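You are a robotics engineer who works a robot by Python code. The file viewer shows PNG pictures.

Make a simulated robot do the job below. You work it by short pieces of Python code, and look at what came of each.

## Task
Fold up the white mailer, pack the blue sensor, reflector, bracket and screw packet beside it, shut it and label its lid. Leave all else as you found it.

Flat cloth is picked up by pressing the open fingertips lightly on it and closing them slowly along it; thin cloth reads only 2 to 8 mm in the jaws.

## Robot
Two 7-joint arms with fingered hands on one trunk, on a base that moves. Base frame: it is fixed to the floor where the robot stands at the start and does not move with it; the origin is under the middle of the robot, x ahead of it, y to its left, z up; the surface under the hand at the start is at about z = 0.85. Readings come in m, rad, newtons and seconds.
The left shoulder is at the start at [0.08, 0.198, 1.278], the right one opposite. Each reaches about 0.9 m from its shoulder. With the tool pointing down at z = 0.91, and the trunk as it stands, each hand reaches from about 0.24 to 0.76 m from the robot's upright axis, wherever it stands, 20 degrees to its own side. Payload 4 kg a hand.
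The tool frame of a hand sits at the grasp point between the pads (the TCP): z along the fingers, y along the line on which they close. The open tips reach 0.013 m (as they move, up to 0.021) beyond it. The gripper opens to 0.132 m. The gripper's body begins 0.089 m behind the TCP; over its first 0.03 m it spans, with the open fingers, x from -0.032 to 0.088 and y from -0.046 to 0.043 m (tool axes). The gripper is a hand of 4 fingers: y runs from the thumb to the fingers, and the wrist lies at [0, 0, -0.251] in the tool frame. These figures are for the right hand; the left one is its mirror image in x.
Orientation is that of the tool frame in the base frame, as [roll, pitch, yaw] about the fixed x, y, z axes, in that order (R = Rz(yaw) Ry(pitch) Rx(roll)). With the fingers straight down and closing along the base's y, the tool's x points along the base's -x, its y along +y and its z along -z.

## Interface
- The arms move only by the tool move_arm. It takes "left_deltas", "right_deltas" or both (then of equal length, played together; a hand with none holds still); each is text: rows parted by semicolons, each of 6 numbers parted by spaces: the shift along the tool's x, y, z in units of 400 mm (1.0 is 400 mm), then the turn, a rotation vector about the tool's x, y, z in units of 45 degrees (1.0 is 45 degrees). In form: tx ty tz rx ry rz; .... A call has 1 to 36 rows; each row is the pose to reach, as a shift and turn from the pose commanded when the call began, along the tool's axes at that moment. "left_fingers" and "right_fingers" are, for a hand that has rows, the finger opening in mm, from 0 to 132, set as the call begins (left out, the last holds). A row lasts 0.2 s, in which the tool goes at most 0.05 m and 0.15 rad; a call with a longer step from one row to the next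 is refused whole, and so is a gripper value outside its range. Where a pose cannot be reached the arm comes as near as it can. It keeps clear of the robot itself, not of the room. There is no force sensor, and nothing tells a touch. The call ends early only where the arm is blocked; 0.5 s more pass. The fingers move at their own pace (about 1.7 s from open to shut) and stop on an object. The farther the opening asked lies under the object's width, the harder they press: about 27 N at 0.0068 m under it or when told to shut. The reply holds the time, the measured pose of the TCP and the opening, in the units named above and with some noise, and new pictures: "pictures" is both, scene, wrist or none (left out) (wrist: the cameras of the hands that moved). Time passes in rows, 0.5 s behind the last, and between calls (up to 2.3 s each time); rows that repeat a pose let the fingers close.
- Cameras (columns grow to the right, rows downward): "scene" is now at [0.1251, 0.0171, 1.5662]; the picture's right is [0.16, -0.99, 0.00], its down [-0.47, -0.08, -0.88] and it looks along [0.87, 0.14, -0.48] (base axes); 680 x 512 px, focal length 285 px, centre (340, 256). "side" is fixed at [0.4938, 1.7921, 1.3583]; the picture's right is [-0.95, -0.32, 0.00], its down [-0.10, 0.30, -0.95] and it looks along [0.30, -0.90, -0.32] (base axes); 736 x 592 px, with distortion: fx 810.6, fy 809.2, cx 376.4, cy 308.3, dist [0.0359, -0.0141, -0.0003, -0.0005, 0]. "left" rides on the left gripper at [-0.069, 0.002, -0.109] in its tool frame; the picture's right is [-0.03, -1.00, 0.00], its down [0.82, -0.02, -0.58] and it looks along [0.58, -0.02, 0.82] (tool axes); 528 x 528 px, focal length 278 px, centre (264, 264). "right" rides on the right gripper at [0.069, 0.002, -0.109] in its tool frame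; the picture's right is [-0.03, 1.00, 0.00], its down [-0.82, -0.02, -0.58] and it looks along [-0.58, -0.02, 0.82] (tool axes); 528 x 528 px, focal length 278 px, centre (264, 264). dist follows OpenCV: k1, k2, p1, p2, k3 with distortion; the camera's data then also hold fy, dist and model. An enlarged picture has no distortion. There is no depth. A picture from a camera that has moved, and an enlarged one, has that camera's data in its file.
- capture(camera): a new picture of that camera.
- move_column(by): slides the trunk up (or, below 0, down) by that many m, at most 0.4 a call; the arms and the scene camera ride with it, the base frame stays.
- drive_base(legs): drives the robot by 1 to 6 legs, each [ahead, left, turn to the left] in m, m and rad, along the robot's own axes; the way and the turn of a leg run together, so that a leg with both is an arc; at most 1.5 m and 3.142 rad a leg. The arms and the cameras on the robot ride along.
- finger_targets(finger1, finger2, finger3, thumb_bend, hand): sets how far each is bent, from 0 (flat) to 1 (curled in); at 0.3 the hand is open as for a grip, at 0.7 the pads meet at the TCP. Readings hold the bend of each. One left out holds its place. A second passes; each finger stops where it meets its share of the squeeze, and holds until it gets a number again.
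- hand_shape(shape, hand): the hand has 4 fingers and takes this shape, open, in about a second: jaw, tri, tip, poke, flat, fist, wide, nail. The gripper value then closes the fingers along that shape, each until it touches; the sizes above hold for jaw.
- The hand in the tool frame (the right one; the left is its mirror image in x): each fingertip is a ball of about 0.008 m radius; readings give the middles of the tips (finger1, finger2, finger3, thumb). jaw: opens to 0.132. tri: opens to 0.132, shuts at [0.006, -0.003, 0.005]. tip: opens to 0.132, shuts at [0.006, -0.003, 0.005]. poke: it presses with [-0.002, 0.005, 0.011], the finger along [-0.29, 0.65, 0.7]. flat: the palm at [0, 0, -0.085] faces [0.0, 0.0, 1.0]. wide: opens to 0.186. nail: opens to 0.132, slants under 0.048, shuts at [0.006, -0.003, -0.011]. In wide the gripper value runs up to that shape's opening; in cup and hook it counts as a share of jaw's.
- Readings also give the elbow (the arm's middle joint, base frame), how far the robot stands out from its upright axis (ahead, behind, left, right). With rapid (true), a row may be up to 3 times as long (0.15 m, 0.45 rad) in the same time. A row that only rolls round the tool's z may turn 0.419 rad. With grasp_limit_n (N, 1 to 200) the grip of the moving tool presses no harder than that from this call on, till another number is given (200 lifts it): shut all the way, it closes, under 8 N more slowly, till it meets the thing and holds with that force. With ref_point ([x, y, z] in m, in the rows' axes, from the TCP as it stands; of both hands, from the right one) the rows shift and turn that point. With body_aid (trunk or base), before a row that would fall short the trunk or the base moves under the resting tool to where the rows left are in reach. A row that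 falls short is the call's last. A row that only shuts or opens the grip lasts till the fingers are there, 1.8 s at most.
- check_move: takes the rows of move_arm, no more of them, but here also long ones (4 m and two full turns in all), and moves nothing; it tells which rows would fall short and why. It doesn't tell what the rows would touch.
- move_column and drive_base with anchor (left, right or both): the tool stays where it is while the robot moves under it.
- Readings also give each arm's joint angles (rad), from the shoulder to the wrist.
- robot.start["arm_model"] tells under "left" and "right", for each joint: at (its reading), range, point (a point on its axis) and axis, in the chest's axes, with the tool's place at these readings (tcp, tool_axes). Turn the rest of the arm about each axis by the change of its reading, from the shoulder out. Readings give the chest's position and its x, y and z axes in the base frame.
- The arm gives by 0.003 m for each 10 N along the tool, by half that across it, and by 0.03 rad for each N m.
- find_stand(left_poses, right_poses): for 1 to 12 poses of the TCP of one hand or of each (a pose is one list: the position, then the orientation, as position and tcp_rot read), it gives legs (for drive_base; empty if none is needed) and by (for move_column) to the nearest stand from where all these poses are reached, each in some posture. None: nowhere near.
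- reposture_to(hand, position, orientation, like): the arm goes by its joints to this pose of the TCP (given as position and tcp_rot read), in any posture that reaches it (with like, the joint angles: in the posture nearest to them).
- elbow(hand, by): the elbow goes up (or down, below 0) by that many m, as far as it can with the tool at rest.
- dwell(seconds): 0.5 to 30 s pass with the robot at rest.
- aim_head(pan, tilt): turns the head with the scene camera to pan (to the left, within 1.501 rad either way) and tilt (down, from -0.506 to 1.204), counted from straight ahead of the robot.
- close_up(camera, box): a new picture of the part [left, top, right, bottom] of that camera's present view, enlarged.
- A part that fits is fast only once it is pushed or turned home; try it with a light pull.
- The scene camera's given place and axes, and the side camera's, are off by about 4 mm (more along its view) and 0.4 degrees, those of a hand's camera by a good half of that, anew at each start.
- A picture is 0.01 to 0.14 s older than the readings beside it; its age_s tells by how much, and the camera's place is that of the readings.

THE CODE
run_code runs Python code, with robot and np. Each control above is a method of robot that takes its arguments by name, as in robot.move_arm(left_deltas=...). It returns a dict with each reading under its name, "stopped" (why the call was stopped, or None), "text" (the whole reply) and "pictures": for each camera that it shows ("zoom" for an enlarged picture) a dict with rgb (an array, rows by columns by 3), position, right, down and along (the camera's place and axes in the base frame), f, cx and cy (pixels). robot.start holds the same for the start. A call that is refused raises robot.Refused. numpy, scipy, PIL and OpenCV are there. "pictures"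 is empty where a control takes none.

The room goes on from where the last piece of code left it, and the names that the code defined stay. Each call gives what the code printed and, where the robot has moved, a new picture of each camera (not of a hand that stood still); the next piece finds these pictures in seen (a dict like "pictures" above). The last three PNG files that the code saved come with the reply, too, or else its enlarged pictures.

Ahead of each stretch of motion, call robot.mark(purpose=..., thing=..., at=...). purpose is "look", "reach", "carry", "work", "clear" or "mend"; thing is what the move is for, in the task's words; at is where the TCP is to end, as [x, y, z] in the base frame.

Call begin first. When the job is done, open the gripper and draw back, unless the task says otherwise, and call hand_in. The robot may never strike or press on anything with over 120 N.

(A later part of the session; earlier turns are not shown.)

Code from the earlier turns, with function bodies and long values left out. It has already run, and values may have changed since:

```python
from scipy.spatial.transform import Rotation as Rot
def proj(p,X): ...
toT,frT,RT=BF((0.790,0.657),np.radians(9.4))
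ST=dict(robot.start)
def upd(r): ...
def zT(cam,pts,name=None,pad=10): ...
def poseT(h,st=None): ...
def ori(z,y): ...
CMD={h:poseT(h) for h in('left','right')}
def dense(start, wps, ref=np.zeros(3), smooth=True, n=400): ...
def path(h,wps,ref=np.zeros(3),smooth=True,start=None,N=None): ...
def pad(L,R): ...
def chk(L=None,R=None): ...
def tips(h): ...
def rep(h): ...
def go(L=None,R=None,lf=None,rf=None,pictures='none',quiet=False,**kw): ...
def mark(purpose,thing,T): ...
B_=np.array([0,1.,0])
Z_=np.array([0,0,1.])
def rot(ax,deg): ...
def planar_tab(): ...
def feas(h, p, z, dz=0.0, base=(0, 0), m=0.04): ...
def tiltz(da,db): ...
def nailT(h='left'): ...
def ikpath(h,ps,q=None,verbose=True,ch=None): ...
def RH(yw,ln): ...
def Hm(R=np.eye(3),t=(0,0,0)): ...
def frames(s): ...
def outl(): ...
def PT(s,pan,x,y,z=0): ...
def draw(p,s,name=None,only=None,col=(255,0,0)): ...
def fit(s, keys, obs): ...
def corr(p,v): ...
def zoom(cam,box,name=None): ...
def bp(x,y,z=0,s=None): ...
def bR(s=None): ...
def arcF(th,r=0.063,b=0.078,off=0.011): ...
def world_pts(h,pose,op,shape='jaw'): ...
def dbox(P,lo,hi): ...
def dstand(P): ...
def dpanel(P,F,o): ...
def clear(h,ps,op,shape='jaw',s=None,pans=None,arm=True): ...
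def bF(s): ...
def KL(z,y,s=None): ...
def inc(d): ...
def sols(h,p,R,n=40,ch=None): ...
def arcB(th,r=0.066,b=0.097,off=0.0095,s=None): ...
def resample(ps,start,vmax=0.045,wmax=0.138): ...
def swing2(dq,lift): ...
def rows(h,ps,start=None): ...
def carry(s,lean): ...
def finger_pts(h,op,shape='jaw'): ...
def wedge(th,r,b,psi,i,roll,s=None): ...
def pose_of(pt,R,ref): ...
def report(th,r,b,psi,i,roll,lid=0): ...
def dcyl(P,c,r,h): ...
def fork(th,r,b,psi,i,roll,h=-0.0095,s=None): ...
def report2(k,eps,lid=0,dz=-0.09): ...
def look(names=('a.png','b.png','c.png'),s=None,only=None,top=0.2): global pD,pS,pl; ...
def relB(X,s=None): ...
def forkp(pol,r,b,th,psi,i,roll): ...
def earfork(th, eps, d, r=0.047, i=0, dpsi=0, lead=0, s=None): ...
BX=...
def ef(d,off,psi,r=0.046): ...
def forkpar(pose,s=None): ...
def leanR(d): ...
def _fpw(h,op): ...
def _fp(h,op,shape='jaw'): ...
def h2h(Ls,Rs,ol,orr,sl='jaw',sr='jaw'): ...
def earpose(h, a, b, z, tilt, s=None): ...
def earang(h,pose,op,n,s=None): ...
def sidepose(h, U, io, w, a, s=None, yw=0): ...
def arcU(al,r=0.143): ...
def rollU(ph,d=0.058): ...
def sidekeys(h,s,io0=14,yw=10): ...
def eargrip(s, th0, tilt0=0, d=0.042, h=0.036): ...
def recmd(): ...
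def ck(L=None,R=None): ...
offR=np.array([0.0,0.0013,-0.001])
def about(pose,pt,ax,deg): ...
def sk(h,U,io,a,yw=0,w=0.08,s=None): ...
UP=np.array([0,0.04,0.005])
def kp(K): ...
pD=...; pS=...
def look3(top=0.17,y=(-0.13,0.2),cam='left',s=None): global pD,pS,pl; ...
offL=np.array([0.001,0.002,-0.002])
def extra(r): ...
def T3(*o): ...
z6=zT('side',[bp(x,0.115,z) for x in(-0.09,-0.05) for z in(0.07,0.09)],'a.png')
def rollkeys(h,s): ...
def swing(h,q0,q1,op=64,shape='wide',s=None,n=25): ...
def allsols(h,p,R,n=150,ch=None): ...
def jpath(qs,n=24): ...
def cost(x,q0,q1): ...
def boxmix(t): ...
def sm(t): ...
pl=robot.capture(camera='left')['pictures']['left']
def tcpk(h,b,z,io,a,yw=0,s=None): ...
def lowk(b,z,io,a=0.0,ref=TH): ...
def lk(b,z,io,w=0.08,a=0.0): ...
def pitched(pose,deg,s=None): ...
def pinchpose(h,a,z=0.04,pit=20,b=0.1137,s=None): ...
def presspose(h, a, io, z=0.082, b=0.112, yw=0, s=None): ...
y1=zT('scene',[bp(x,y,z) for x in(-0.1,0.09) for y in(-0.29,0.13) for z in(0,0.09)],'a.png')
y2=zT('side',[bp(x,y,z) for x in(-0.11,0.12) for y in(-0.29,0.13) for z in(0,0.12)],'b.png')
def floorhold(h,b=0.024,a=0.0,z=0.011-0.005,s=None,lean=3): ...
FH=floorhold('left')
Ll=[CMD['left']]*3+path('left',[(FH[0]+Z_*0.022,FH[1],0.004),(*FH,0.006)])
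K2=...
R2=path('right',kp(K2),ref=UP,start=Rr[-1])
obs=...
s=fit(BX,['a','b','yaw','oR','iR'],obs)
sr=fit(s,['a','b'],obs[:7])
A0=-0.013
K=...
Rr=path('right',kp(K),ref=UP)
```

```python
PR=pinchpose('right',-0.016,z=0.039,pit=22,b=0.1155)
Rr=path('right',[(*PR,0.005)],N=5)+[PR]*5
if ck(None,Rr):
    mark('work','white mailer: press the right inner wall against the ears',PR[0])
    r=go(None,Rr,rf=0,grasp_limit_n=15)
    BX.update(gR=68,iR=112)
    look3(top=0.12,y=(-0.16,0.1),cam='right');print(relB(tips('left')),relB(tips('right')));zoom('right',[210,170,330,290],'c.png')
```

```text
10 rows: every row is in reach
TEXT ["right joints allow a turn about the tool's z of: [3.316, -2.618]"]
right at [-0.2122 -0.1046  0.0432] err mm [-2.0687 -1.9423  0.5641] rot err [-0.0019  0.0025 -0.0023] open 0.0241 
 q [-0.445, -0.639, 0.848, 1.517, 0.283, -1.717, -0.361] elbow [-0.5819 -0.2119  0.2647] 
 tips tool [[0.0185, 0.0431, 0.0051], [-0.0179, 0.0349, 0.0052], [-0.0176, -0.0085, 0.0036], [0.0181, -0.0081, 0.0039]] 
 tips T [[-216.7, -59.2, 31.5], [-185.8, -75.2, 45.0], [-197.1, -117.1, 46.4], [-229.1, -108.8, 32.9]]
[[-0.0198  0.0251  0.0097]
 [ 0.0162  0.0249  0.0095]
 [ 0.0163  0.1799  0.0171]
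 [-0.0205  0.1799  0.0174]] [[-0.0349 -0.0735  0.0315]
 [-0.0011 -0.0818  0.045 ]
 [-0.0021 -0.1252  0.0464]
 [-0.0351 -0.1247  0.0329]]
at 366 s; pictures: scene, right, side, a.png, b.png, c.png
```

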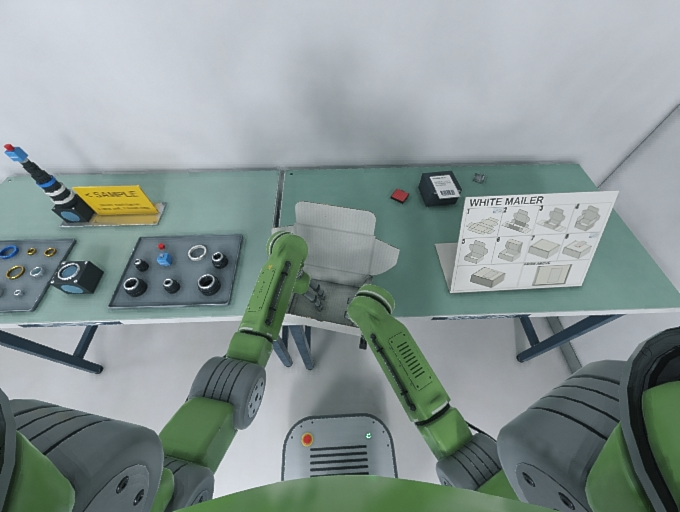

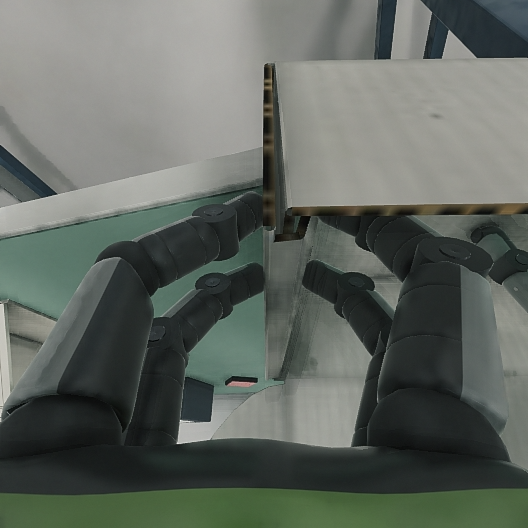

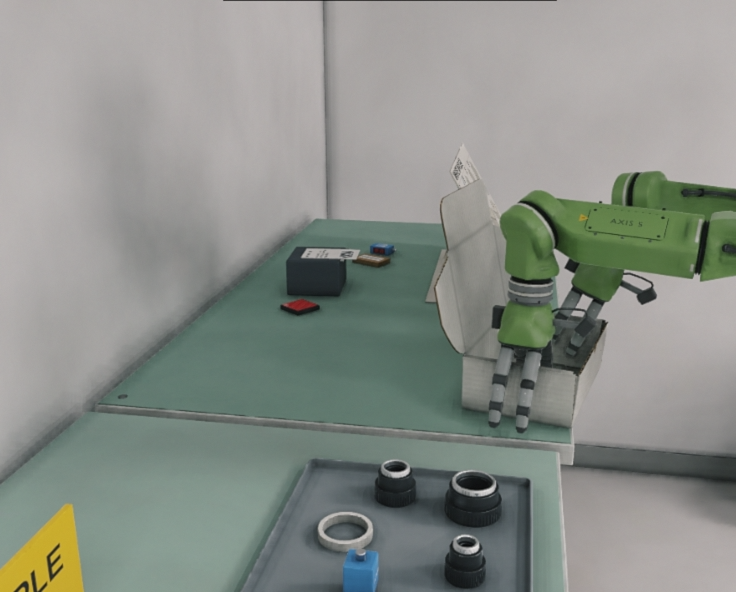

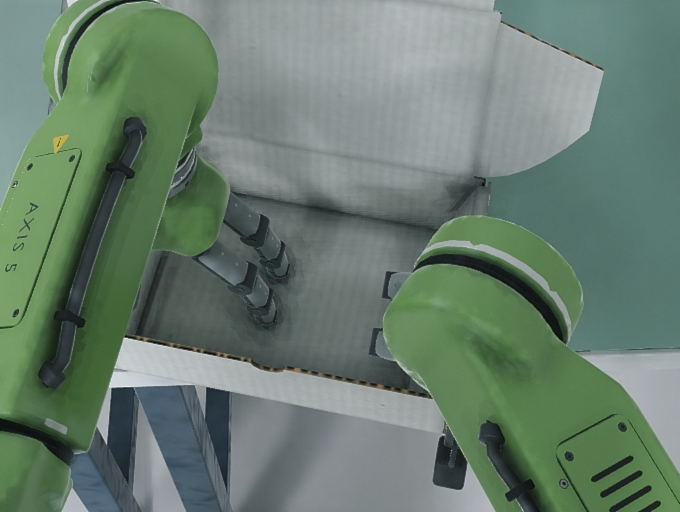

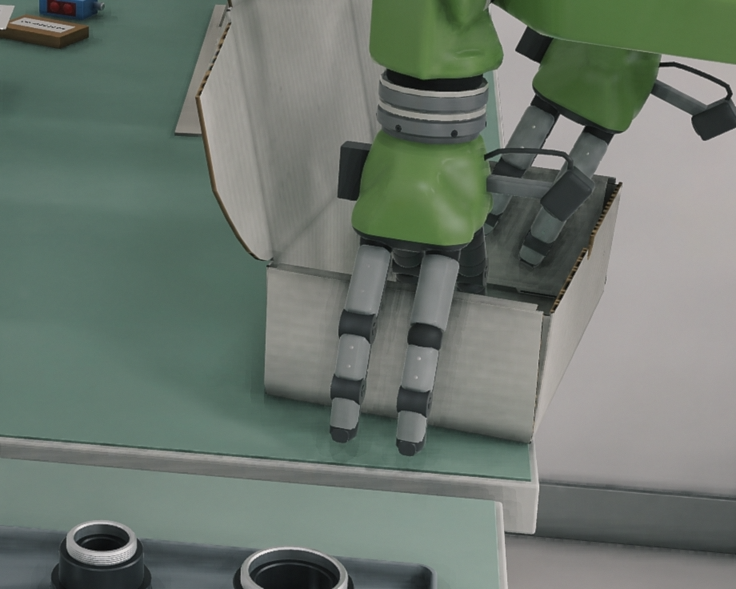

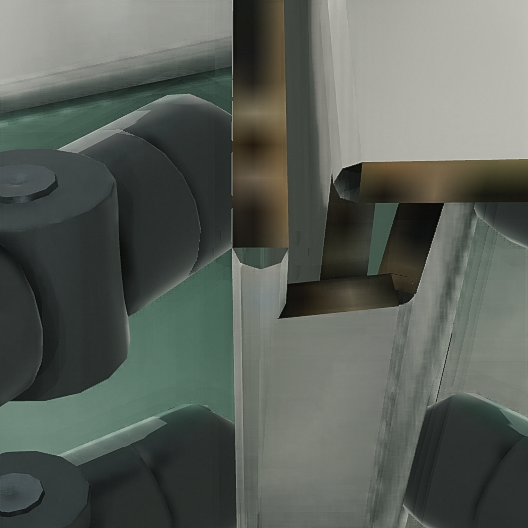

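```python
r=upd(robot.dwell(seconds=1.5));rep('right');print(ST['right_bend']);zoom('right',[210,170,330,290],'c.png')
```

```text
right at [-0.2119 -0.1043  0.043 ] err mm [-1.7074 -1.5966  0.3641] rot err [-0.0019  0.0025 -0.0003] open 0.012 
 q [-0.445, -0.639, 0.848, 1.518, 0.281, -1.716, -0.363] elbow [-0.5819 -0.2119  0.2647] 
 tips tool [[0.0178, 0.0333, 0.0045], [-0.0179, 0.028, 0.0036], [-0.0179, -0.0012, 0.0032], [0.0177, -0.0009, 0.0032]] 
 tips T [[-218.3, -68.4, 32.1], [-187.7, -81.4, 46.3], [-194.9, -109.7, 46.7], [-226.9, -101.5, 33.4]]
[0.55, 0.58, 0.73, 0.7]
at 368 s; pictures: scene, right, left, side, c.png
```

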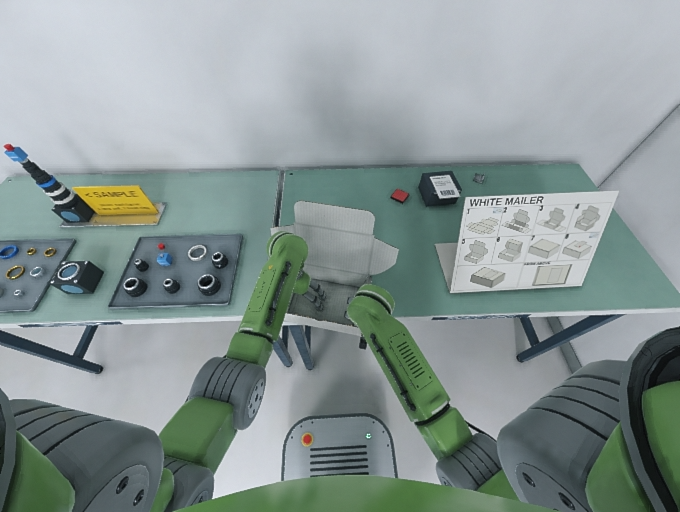

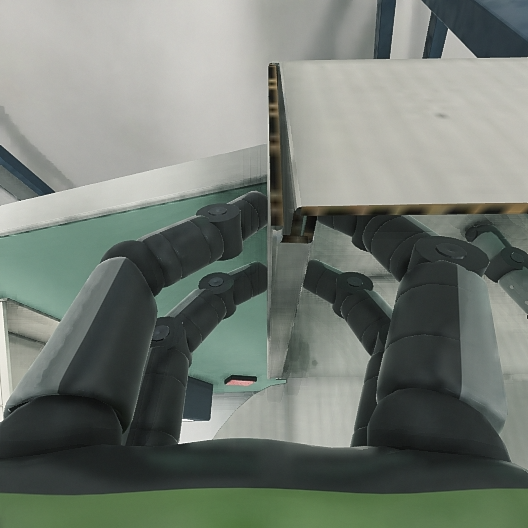

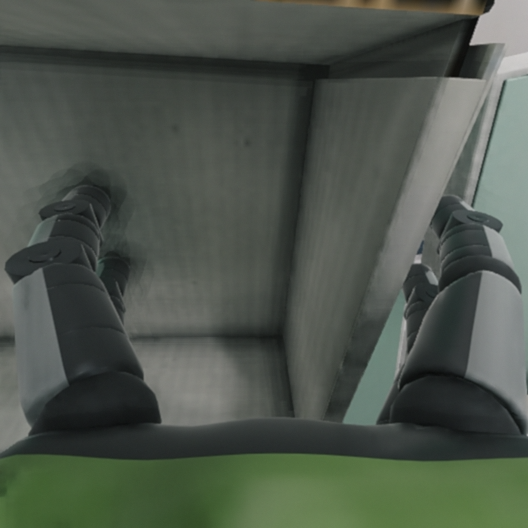

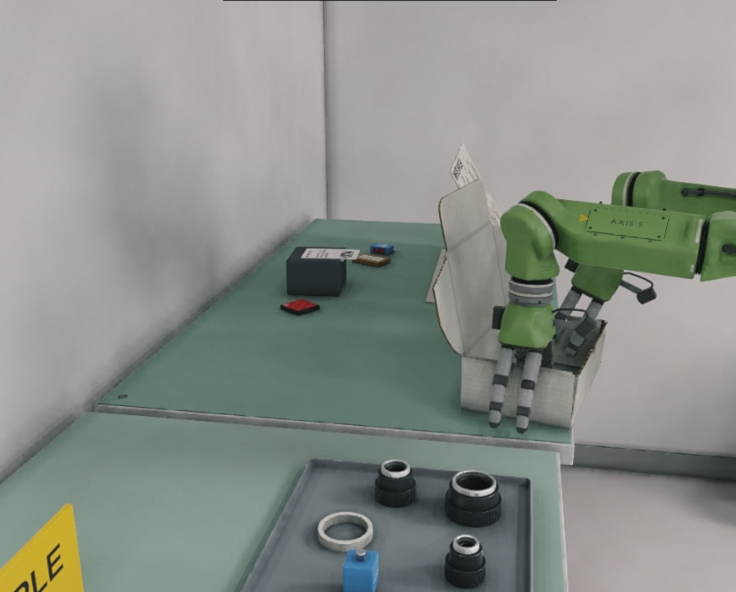

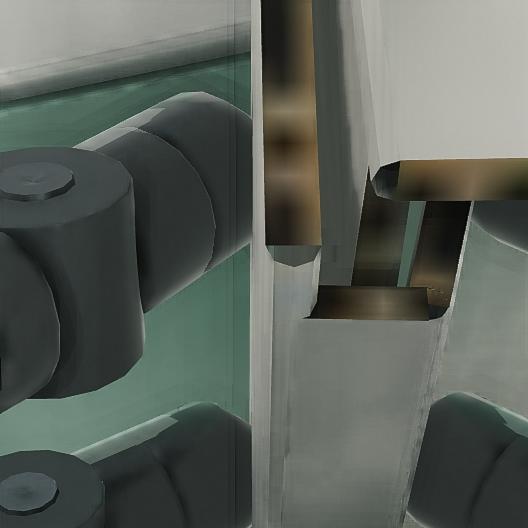

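```python
p,R=CMD['right']
r=go(None,path('right',[(p-R[:,1]*0.006+Z_*0.001,R,0.0015)])+[(p-R[:,1]*0.006+Z_*0.001,R)]*2,rf=0,grasp_limit_n=27)
print(ST['right_bend']);zoom('right',[210,170,330,290],'c.png');rep('left')
```

```text
TEXT ["right joints allow a turn about the tool's z of: [3.316, -2.618]"]
right at [-0.212  -0.1108  0.0454] err mm [-0.4311 -2.2315  1.7641] rot err [-0.0032  0.0008  0.0033] open 0.0039 
 q [-0.428, -0.649, 0.848, 1.529, 0.283, -1.71, -0.384] elbow [-0.5837 -0.2146  0.2632] 
 tips tool [[0.0188, 0.0238, 0.0031], [-0.0175, 0.0229, 0.0031], [-0.018, 0.0046, 0.0035], [0.018, 0.0053, 0.0024]] 
 tips T [[-222.2, -83.8, 35.4], [-189.7, -92.6, 49.0], [-193.5, -110.5, 48.9], [-226.1, -101.9, 36.4]]
[0.61, 0.62, 0.75, 0.7]
left at [-0.1424  0.1031  0.0167] err mm [-0.9348 -3.602   4.6233] rot err [-0.01    0.0004  0.0022] open 0.1398 
 q [-0.246, -0.162, 0.901, 0.876, 0.599, -1.963, -0.922] elbow [-0.4421  0.166   0.2931] 
 tips tool [[-0.017, 0.0784, 0.0031], [0.0174, 0.0788, 0.0027], [0.0181, -0.0781, 0.003], [-0.0187, -0.0782, 0.0025]] 
 tips T [[-177.3, 31.2, 10.2], [-144.0, 22.6, 10.7], [-106.3, 174.8, 17.1], [-142.1, 183.6, 17.5]]
at 372 s; pictures: scene, right, side, c.png
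```

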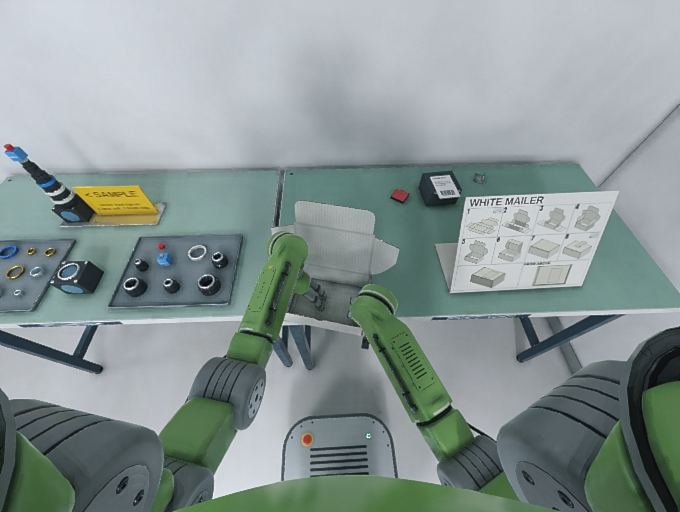

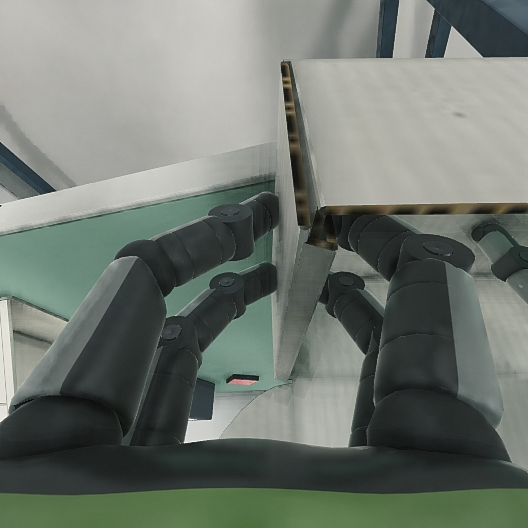

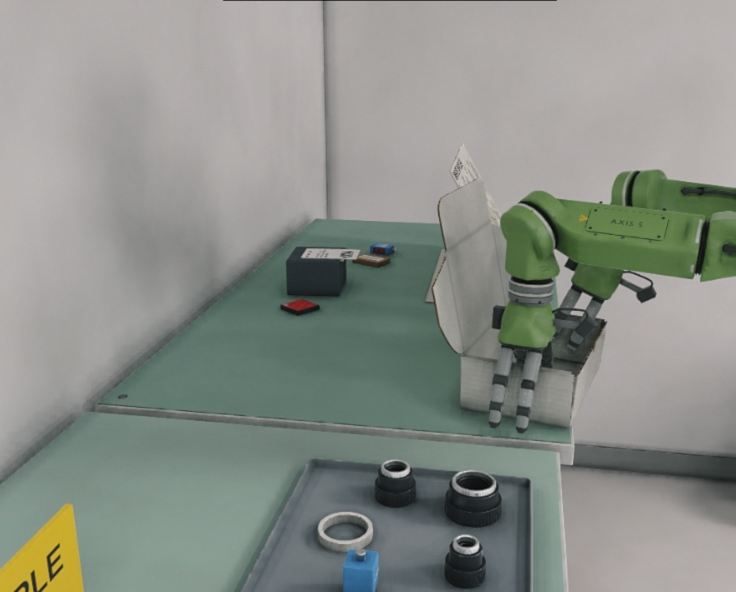

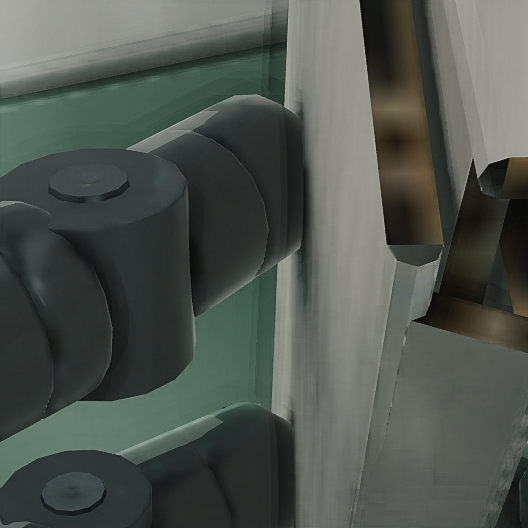

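```python
pr=seen['right'];zr=zoom('right',[260,170,380,290])
s=fit(BX,['a','b','yaw','oR','front'],[(pr,281,61,'oR',0,-0.078,-0.0015),(pr,298,226,'oR',0.079,-0.078,-0.0015),(pr,275,383,'oR',0.079,0.078,-0.0015),(pr,325,210,'front',0.0777,0.115,0),(seen['side'],461,408,'oL',0,-0.078,-0.0015),(seen['side'],572,428,'oL',0,0.078,-0.0015)])
mid=relB(tips('right').mean(0),s);print(mid)
BX.update(s);d=bR()@B_*(mid[1]+0.1137);BX['a']+=d[0];BX['b']+=d[1];print(relB(tips('right')))
PL=presspose('left',0.044,53,z=0.0845+0.010,b=0.1105,yw=-1)
p0,R0=CMD['left']
Ll=path('left',[(p0+Z_*0.10,R0,0.035),(bp(0.025,0.03,0.135),Rot.from_matrix([R0,PL[1]]).mean().as_matrix(),0.03),(PL[0]+Z_*0.014+bR()@B_*0.035,PL[1],0.025),(*PL,0.012)])
ops=[max(0,0.14-0.0156*(i+1)) for i in range(len(Ll))]
clear('left',Ll,ops,s=BX);h2h(Ll[-4:],[poseT('right')],0.0,0.02)
ck(Ll)
```

```text
{'a': -0.161, 'b': 0.008, 'yaw': -14.7103, 'oR': 89.9419, 'front': 86.0214} res mm [0.6 0.3 5.6 2.1 1.3 2.3]
[-0.0186 -0.1136  0.0424]
[[-0.0359 -0.1044  0.0354]
 [-0.0022 -0.1046  0.049 ]
 [-0.0013 -0.1229  0.0489]
 [-0.0351 -0.1229  0.0364]]
left ik err 0.0002 {'table': '29@0', 'base': '26@0', 'back': '17@13', 'lid': '5@13', 'tuck': '11@10', 'oL': '30@3', 'gL': '29@3', 'eBR': '17@13', 'fR': '10@13', 'oR': '13@13', 'gR': '8@13', 'iR': '9@13'}
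hand to hand 28 @ 3
14 rows: every row is in reach
at 372 s; pictures: scene, side, 791_zoom.png
```

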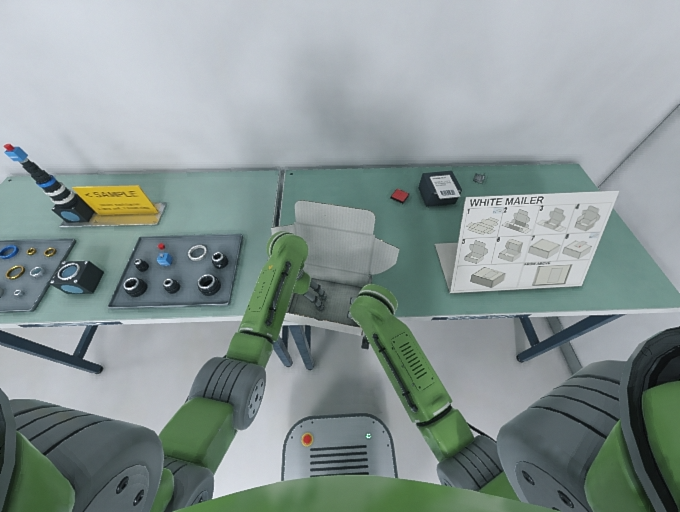

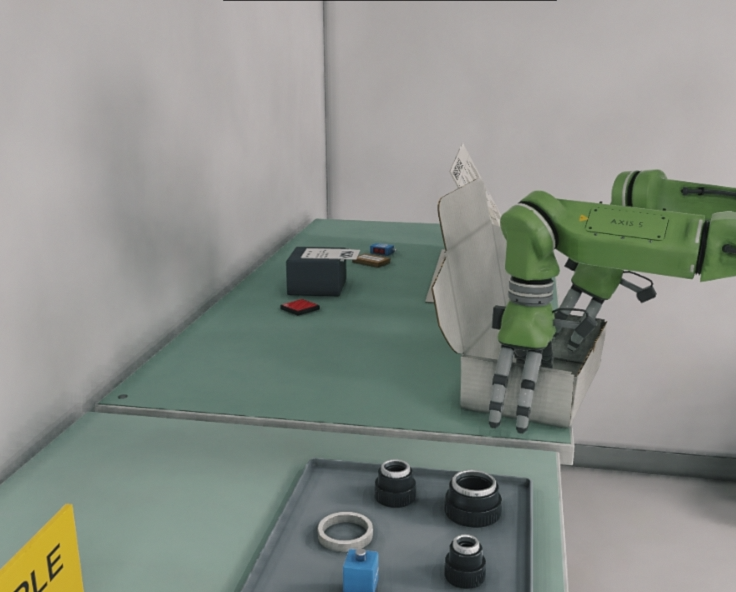

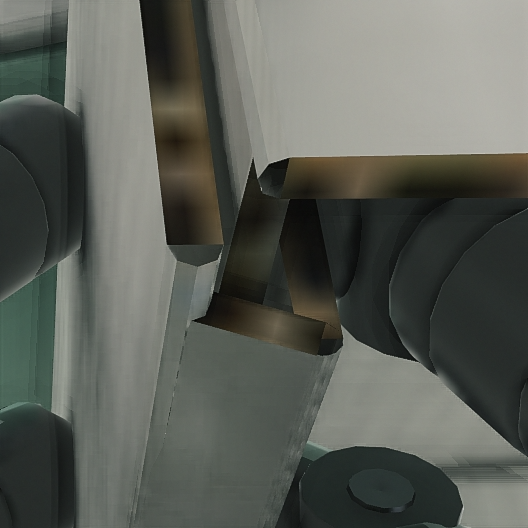

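```python
PL=presspose('left',0.040,53,z=0.0845+0.008,b=0.1105,yw=0)
Ll=path('left',[(p0+Z_*0.10,R0,0.035),(bp(0.02,0.03,0.135),Rot.from_matrix([R0,PL[1]]).mean().as_matrix(),0.03),(PL[0]+Z_*0.016+bR()@B_*0.035,PL[1],0.025),(*PL,0.012)])
if ck(Ll):
    mark('reach','white mailer: top of the right wall',PL[0])
    r=go(Ll,lf=0);print(relB(tips('left')),relB(tips('right')));rep('right')
    zoom('right',[260,170,380,290],'a.png');zoom('left',[290,120,410,240],'b.png')
```

```text
14 rows: every row is in reach
TEXT ["left joints allow a turn about the tool's z of: [2.269, -4.014]"]
left at [-0.1517 -0.1117  0.1094] err mm [-1.633  -2.2318  2.6941] rot err [ 0.0028 -0.0018  0.0037] open 0.0258 
 q [-0.353, -0.003, 0.993, 0.649, 1.248, -1.901, -0.841] elbow [-0.4062  0.1408  0.3267] 
 tips tool [[-0.0181, 0.0187, 0.005], [0.0185, 0.0181, 0.0054], [0.0175, -0.0193, 0.0052], [-0.0178, -0.0226, 0.0046]] 
 tips T [[-173.7, -124.6, 116.6], [-138.2, -133.5, 115.9], [-131.6, -104.2, 93.7], [-165.1, -92.4, 92.2]]
[[ 0.0214 -0.1315  0.1166]
 [ 0.058  -0.1311  0.1159]
 [ 0.0569 -0.1011  0.0937]
 [ 0.0216 -0.0982  0.0922]] [[-0.0351 -0.104   0.0358]
 [-0.0006 -0.1059  0.0493]
 [ 0.0003 -0.1246  0.0482]
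 [-0.0339 -0.1239  0.0362]]
right at [-0.2113 -0.111   0.0453] err mm [ 0.3418 -2.4608  1.6641] rot err [-0.0002  0.0052 -0.001 ] open 0.0029 
 q [-0.426, -0.649, 0.85, 1.527, 0.286, -1.717, -0.38] elbow [-0.5837 -0.2146  0.2632] 
 tips tool [[0.0187, 0.0241, 0.0027], [-0.0183, 0.0217, 0.0029], [-0.0185, 0.003, 0.0042], [0.0177, 0.0042, 0.0027]] 
 tips T [[-221.4, -83.7, 35.8], [-188.5, -94.2, 49.3], [-192.3, -112.6, 48.2], [-225.3, -103.2, 36.2]]
at 376 s; pictures: scene, left, side, a.png, b.png
```

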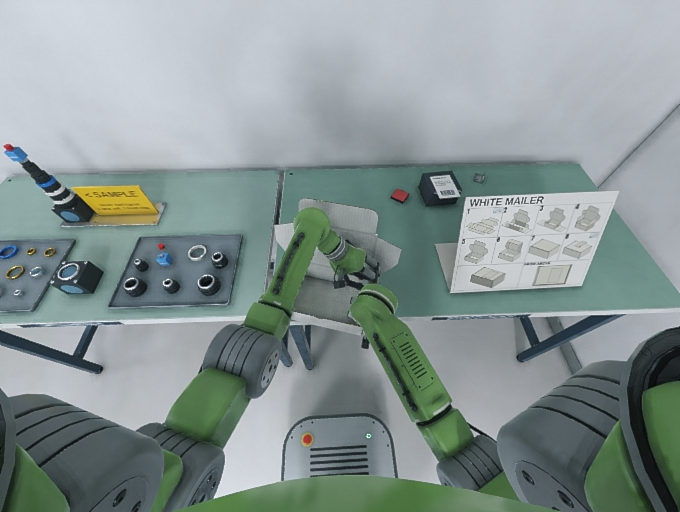

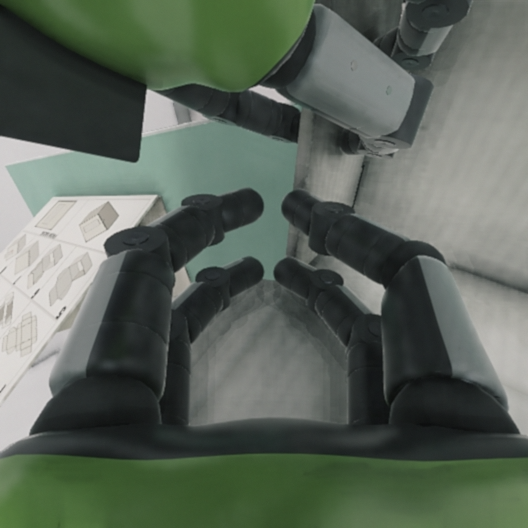

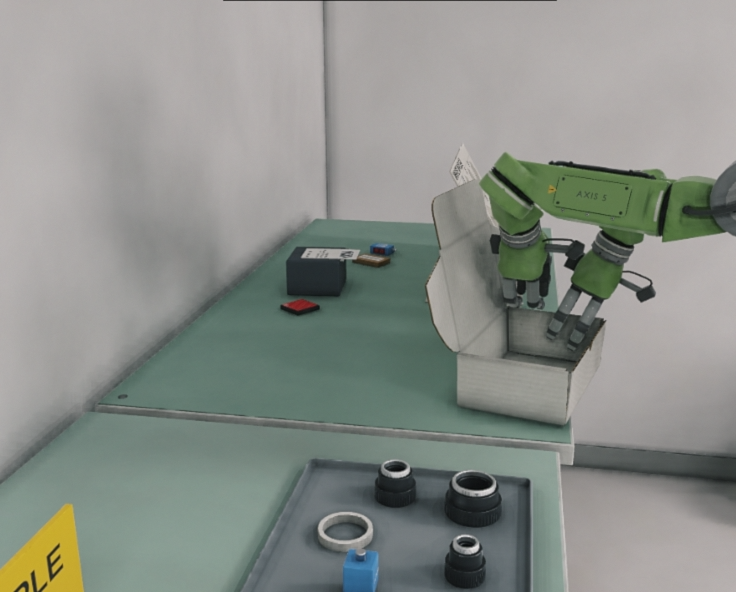

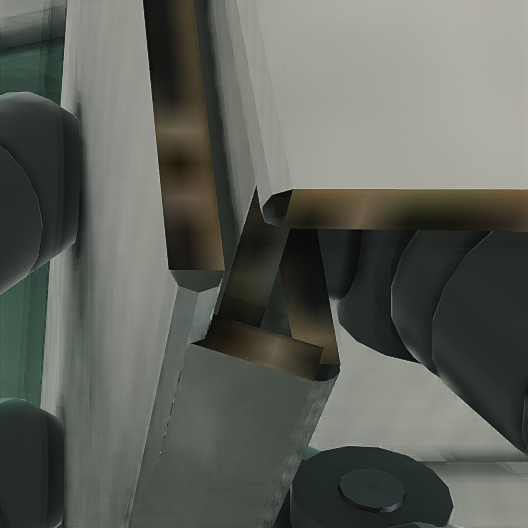

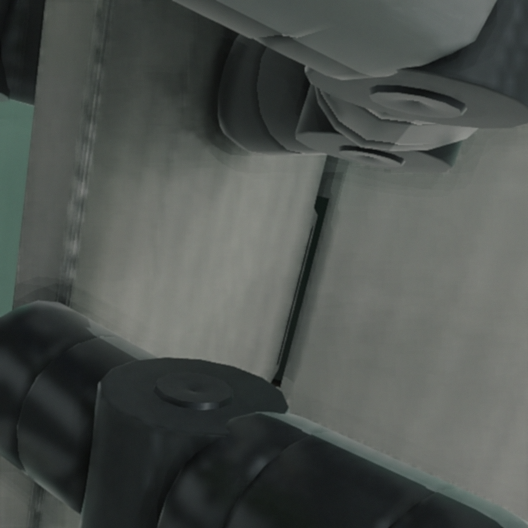

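```python
p,R=CMD['left']
mark('work','white mailer: press the right inner wall down',p-Z_*0.021)
r=go([(p,R)]*3+path('left',[(p-Z_*0.021,R,0.0035)]),lf=0);print(relB(tips('left')))
zoom('right',[260,170,380,290],'a.png')
lt=relB(tips('left'))[2:]
if ST['left_opening']<0.006 and abs(lt[:,1].mean()+0.1105)<0.004:
    r=go(None,[CMD['right']]*4,rf=0,grasp_limit_n=5);rep('left')
zoom('right',[260,170,380,290],'b.png');zoom('left',[290,120,410,240],'c.png')
```

```text
TEXT ["left joints allow a turn about the tool's z of: [2.269, -4.014]"]
left at [-0.1515 -0.1104  0.0958] err mm [-1.4206 -0.9493 10.0941] rot err [-0.0018 -0.0037  0.0047] open 0.0 
 q [-0.347, 0.017, 0.944, 0.641, 1.232, -1.859, -0.888] elbow [-0.3984  0.1409  0.3252] 
 tips tool [[-0.0183, 0.005, 0.0048], [0.0187, 0.0059, 0.0047], [0.0175, -0.004, 0.0039], [-0.0193, -0.0032, 0.0024]] 
 tips T [[-170.9, -112.5, 94.9], [-135.2, -122.4, 95.7], [-134.3, -114.0, 90.3], [-169.9, -104.6, 91.9]]
[[ 0.0211 -0.1191  0.0949]
 [ 0.0581 -0.1196  0.0957]
 [ 0.0568 -0.1112  0.0903]
 [ 0.02   -0.1112  0.0919]]
TEXT ["right joints allow a turn about the tool's z of: [3.316, -2.618]"]
right at [-0.2136 -0.1097  0.0457] err mm [-1.9776 -1.1646  2.0641] rot err [-0.001   0.0023 -0.002 ] open 0.0042 
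 q [-0.424, -0.646, 0.85, 1.525, 0.288, -1.714, -0.384] elbow [-0.584  -0.2118  0.2653] 
 tips tool [[0.0189, 0.0304, 0.0052], [-0.0179, 0.0249, 0.0033], [-0.0177, 0.0019, 0.004], [0.0181, 0.0035, 0.0039]] 
 tips T [[-221.4, -76.4, 33.8], [-190.3, -89.8, 49.3], [-195.7, -112.2, 48.6], [-227.6, -102.6, 35.3]]
left at [-0.1517 -0.1107  0.0938] err mm [-1.667  -1.2126  8.0941] rot err [ 0.0001 -0.0083  0.0037] open 0.0 
 q [-0.346, 0.019, 0.941, 0.639, 1.23, -1.857, -0.894] elbow [-0.3984  0.1409  0.3252] 
 tips tool [[-0.0183, 0.005, 0.0048], [0.0187, 0.0059, 0.0047], [0.0175, -0.004, 0.0039], [-0.0192, -0.0038, 0.0038]] 
 tips T [[-171.2, -112.8, 92.8], [-135.5, -122.7, 93.7], [-134.5, -114.3, 88.4], [-170.1, -105.2, 88.3]]
at 381 s; pictures: scene, left, side, a.png, b.png, c.png
```

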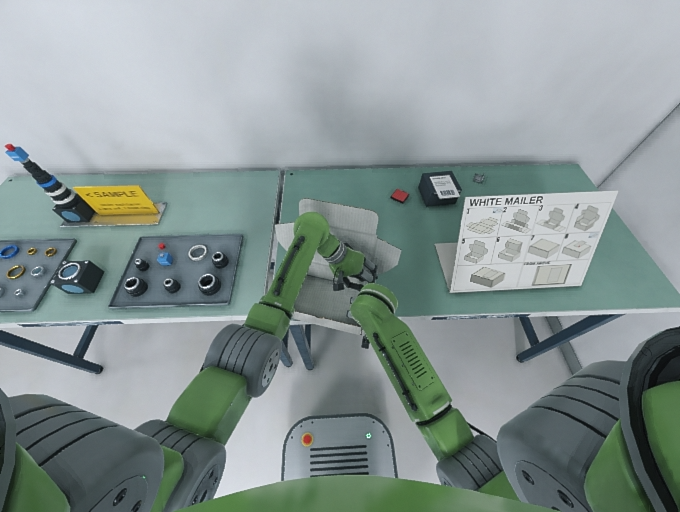

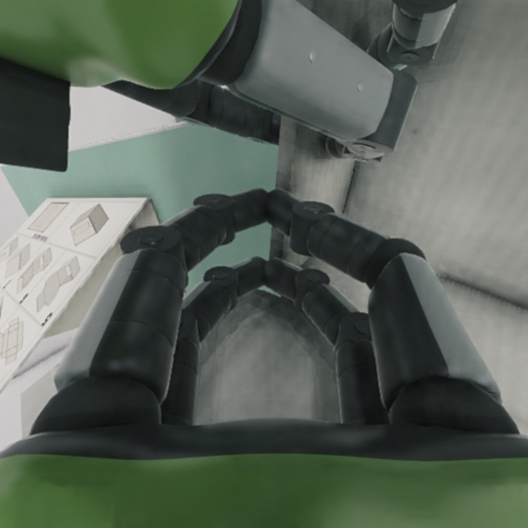

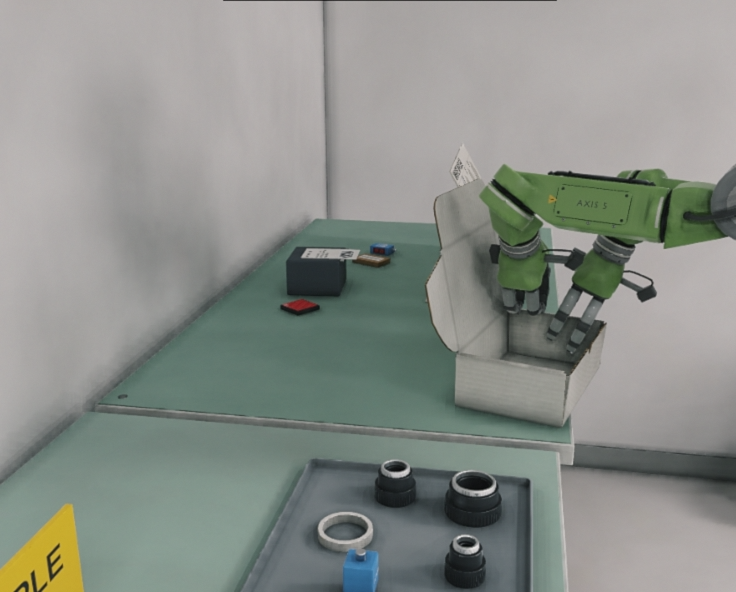

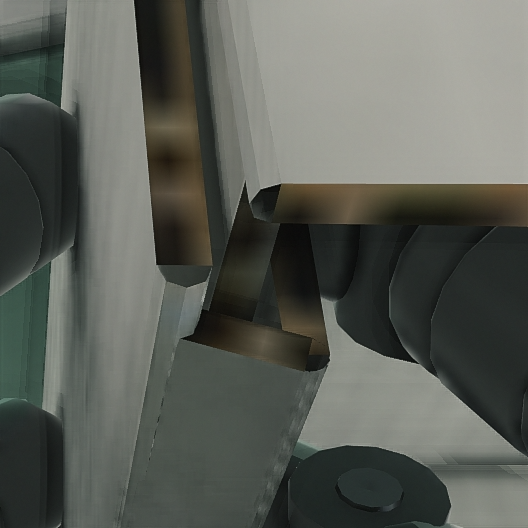

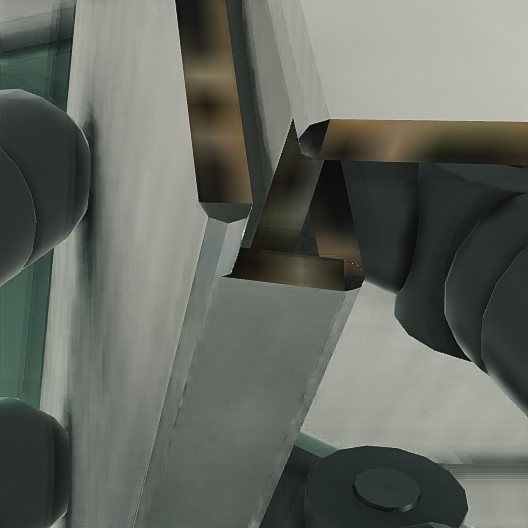

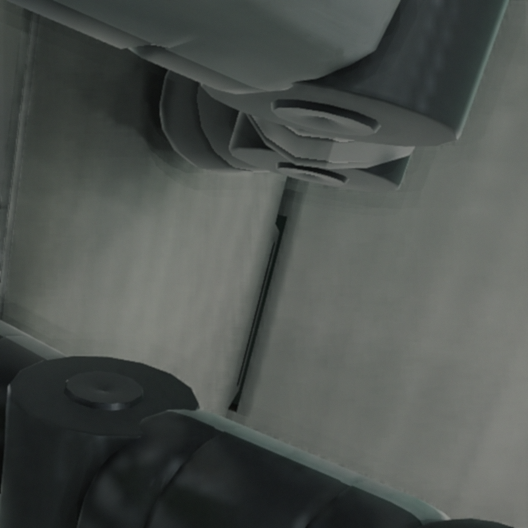

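```python
p,R=CMD['left']
r=go(path('left',[(p-Z_*0.007,R,0.0025)]),quiet=True)
zoom('right',[260,170,380,290],'a.png');print(poseT('left')[0]-CMD['left'][0])
pR,RR=CMD['right'];p,R=CMD['left']
Rr=[CMD['right']]+path('right',[(pR+RR[:,1]*0.011,RR,0.003)],N=3)
Ll=[CMD['left']]*3+path('left',[(p+Z_*0.028,R,0.006)])
mark('clear','white mailer: check that the right tabs hold',Ll[-1][0])
r=go(Ll,Rr,rf=30)
zoom('right',[220,170,340,290],'b.png');zoom('left',[290,120,410,240],'c.png')
```

```text
TEXT ["left joints allow a turn about the tool's z of: [2.269, -4.014]"]
[-0.     -0.0011  0.0141]
TEXT ["left joints allow a turn about the tool's z of: [2.269, -4.014]", "right joints allow a turn about the tool's z of: [3.316, -2.618]"]
left at [-0.1517 -0.1093  0.1106] err mm [-1.6356  0.2013  3.8941] rot err [ 0.0028 -0.0018  0.0047] open 0.0 
 q [-0.347, -0.002, 0.995, 0.646, 1.251, -1.906, -0.841] elbow [-0.4018  0.1422  0.3277] 
 tips tool [[-0.0175, 0.0053, 0.0052], [0.0178, 0.005, 0.005], [0.0179, -0.0036, 0.0042], [-0.0192, -0.0039, 0.004]] 
 tips T [[-170.5, -112.1, 109.6], [-136.2, -120.5, 109.6], [-134.3, -113.4, 105.1], [-170.1, -103.8, 105.0]]
right at [-0.2105 -0.0983  0.045 ] err mm [-1.5112 -0.499   1.3641] rot err [-0.0007  0.0032 -0.001 ] open 0.0292 
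 q [-0.463, -0.63, 0.853, 1.506, 0.281, -1.726, -0.34] elbow [-0.5758 -0.2129  0.2658] 
 tips tool [[0.0178, 0.0236, 0.0045], [-0.0179, 0.023, 0.0045], [-0.0174, -0.0232, 0.0042], [0.0185, -0.023, 0.0049]] 
 tips T [[-219.2, -71.9, 34.2], [-187.2, -80.4, 47.4], [-198.9, -125.1, 47.6], [-230.9, -117.0, 33.6]]
at 385 s; pictures: scene, right, left, side, a.png, b.png, c.png
```

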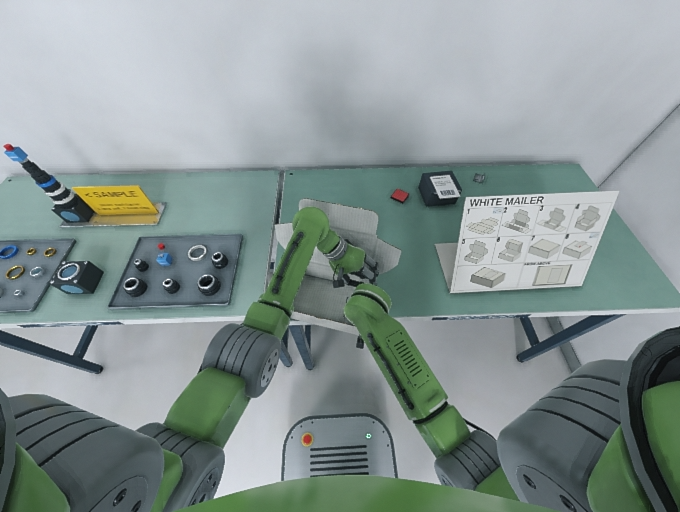

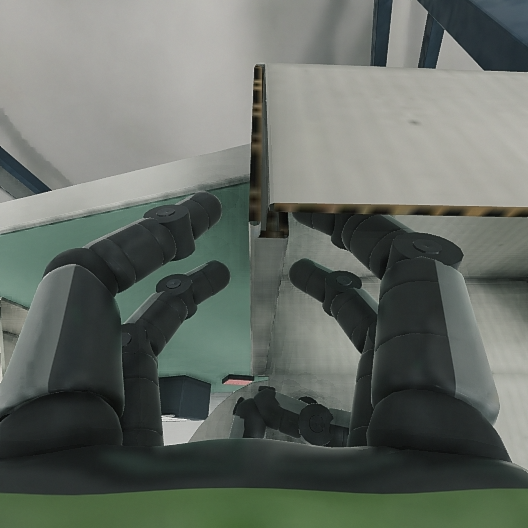

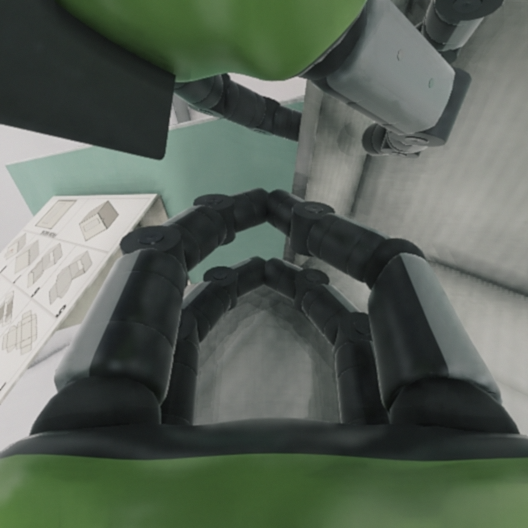

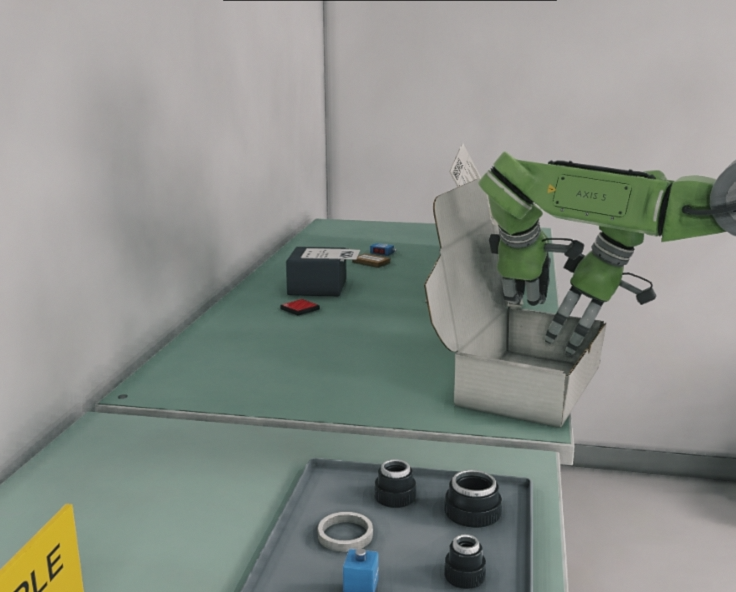

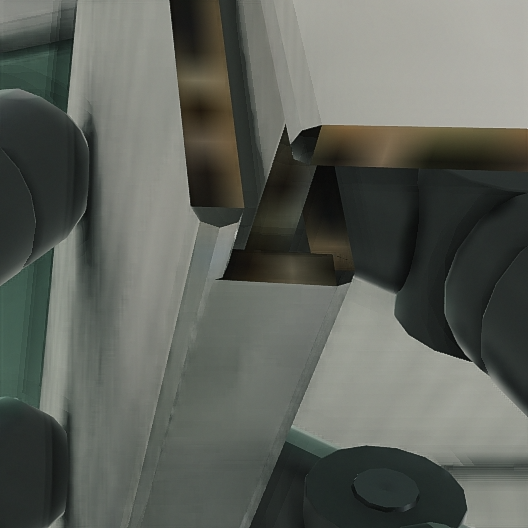

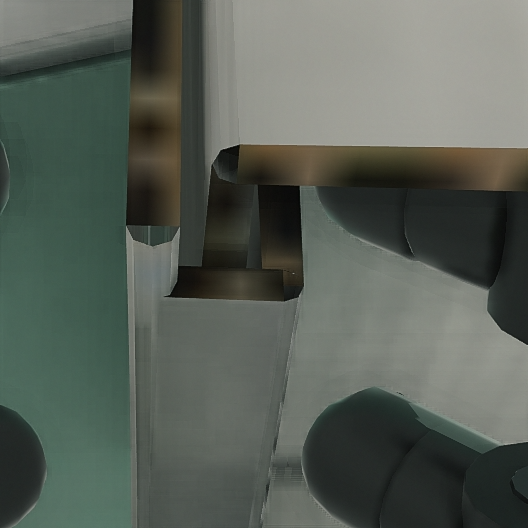

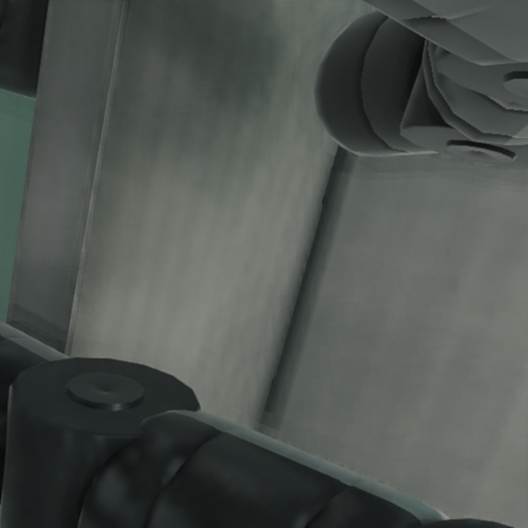

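```python
y1=zT('side',[bp(x,0.12,z) for x in(-0.095,0.095) for z in(0,0.09)],'a.png',pad=6)
y2=zT('side',[bp(x,0.118,z) for x in(-0.09,-0.05) for z in(0.07,0.09)],'b.png')
y3=zT('side',[bp(x,0.118,z) for x in(0.09,0.05) for z in(0.07,0.09)],'c.png')
```

```text
at 385 s; pictures: a.png, b.png, c.png
```

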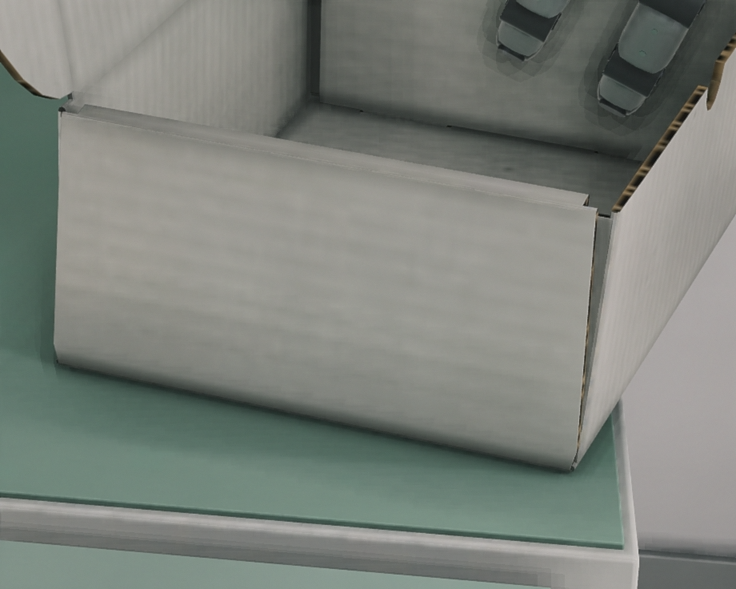

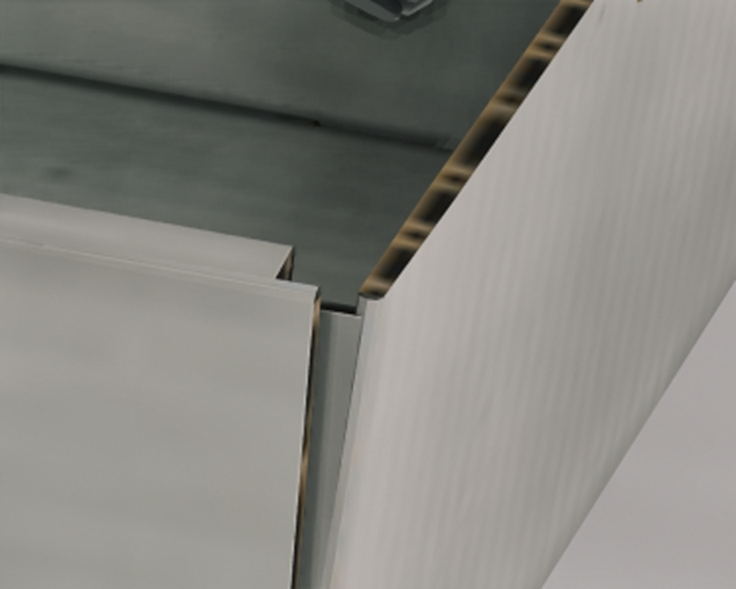

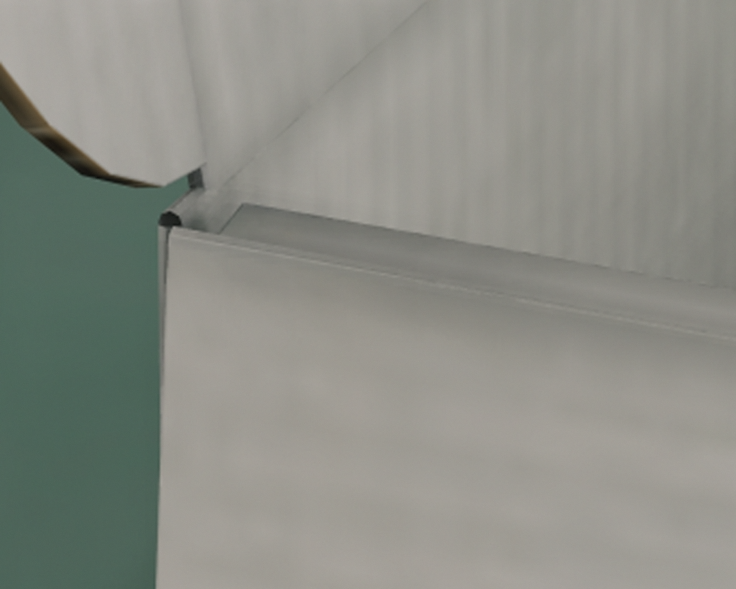

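```python
s=fit(BX,['a','b','yaw','oL','front','back'],[(y1,573,470,'oL',0,0.078,-0.0015),(y1,55,360,'oL',0,-0.078,-0.0015),(y2,315,300,'oL',0.079,0.078,-0.0015),(y3,170,238,'oL',0.079,-0.078,-0.0015),(y2,373,297,'front',0.0777,-0.115,0),(y3,170,220,'back',0.0777,0.115,0),(seen['right'],253,65,'oR',0,-0.078,-0.0015),(seen['right'],249,221,'oR',0.079,-0.078,-0.0015)])
def rel(p,t,g,e):
    t=dict(t,gL=g,iL=180-g);return (proj(p,frT(PT(t,'gL',0.0065,e*0.074,-0.0015)))-proj(p,frT(PT(t,'oL',0.079,e*0.078,-0.0015)))).round(1)
for g in(95,90,85,80,75):print(g,rel(y2,s,g,1),rel(y3,s,g,-1),'| first',rel(z6,dict(s,a=-0.1415,b=-0.0785,yaw=21.45),g,1))
print('now',(294-315,247-300),(243-170,203-238),'first',(295-367,211-264))
```

```text
{'a': -0.1583, 'b': 0.0074, 'yaw': -16.1838, 'oL': 86.7533, 'front': 86.0568, 'back': 88.055} res mm [2.6 0.6 1.2 1.6 2.  0.  1.4 1.3]
95 [-21.5 -51.2] [ 71.8 -36.3] | first [-75.6 -39.2]
90 [-21.4 -56.2] [ 71.5 -41.5] | first [-74.5 -44.2]
85 [-21.4 -60.9] [ 71.  -46.4] | first [-73.1 -48.8]
80 [-21.6 -65.3] [ 70.3 -50.9] | first [-71.5 -53.2]
75 [-21.9 -69.3] [ 69.5 -55.1] | first [-69.7 -57.1]
now (-21, -53) (73, -35) first (-72, -53)
at 385 s; pictures: none, as the robot has not moved
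```

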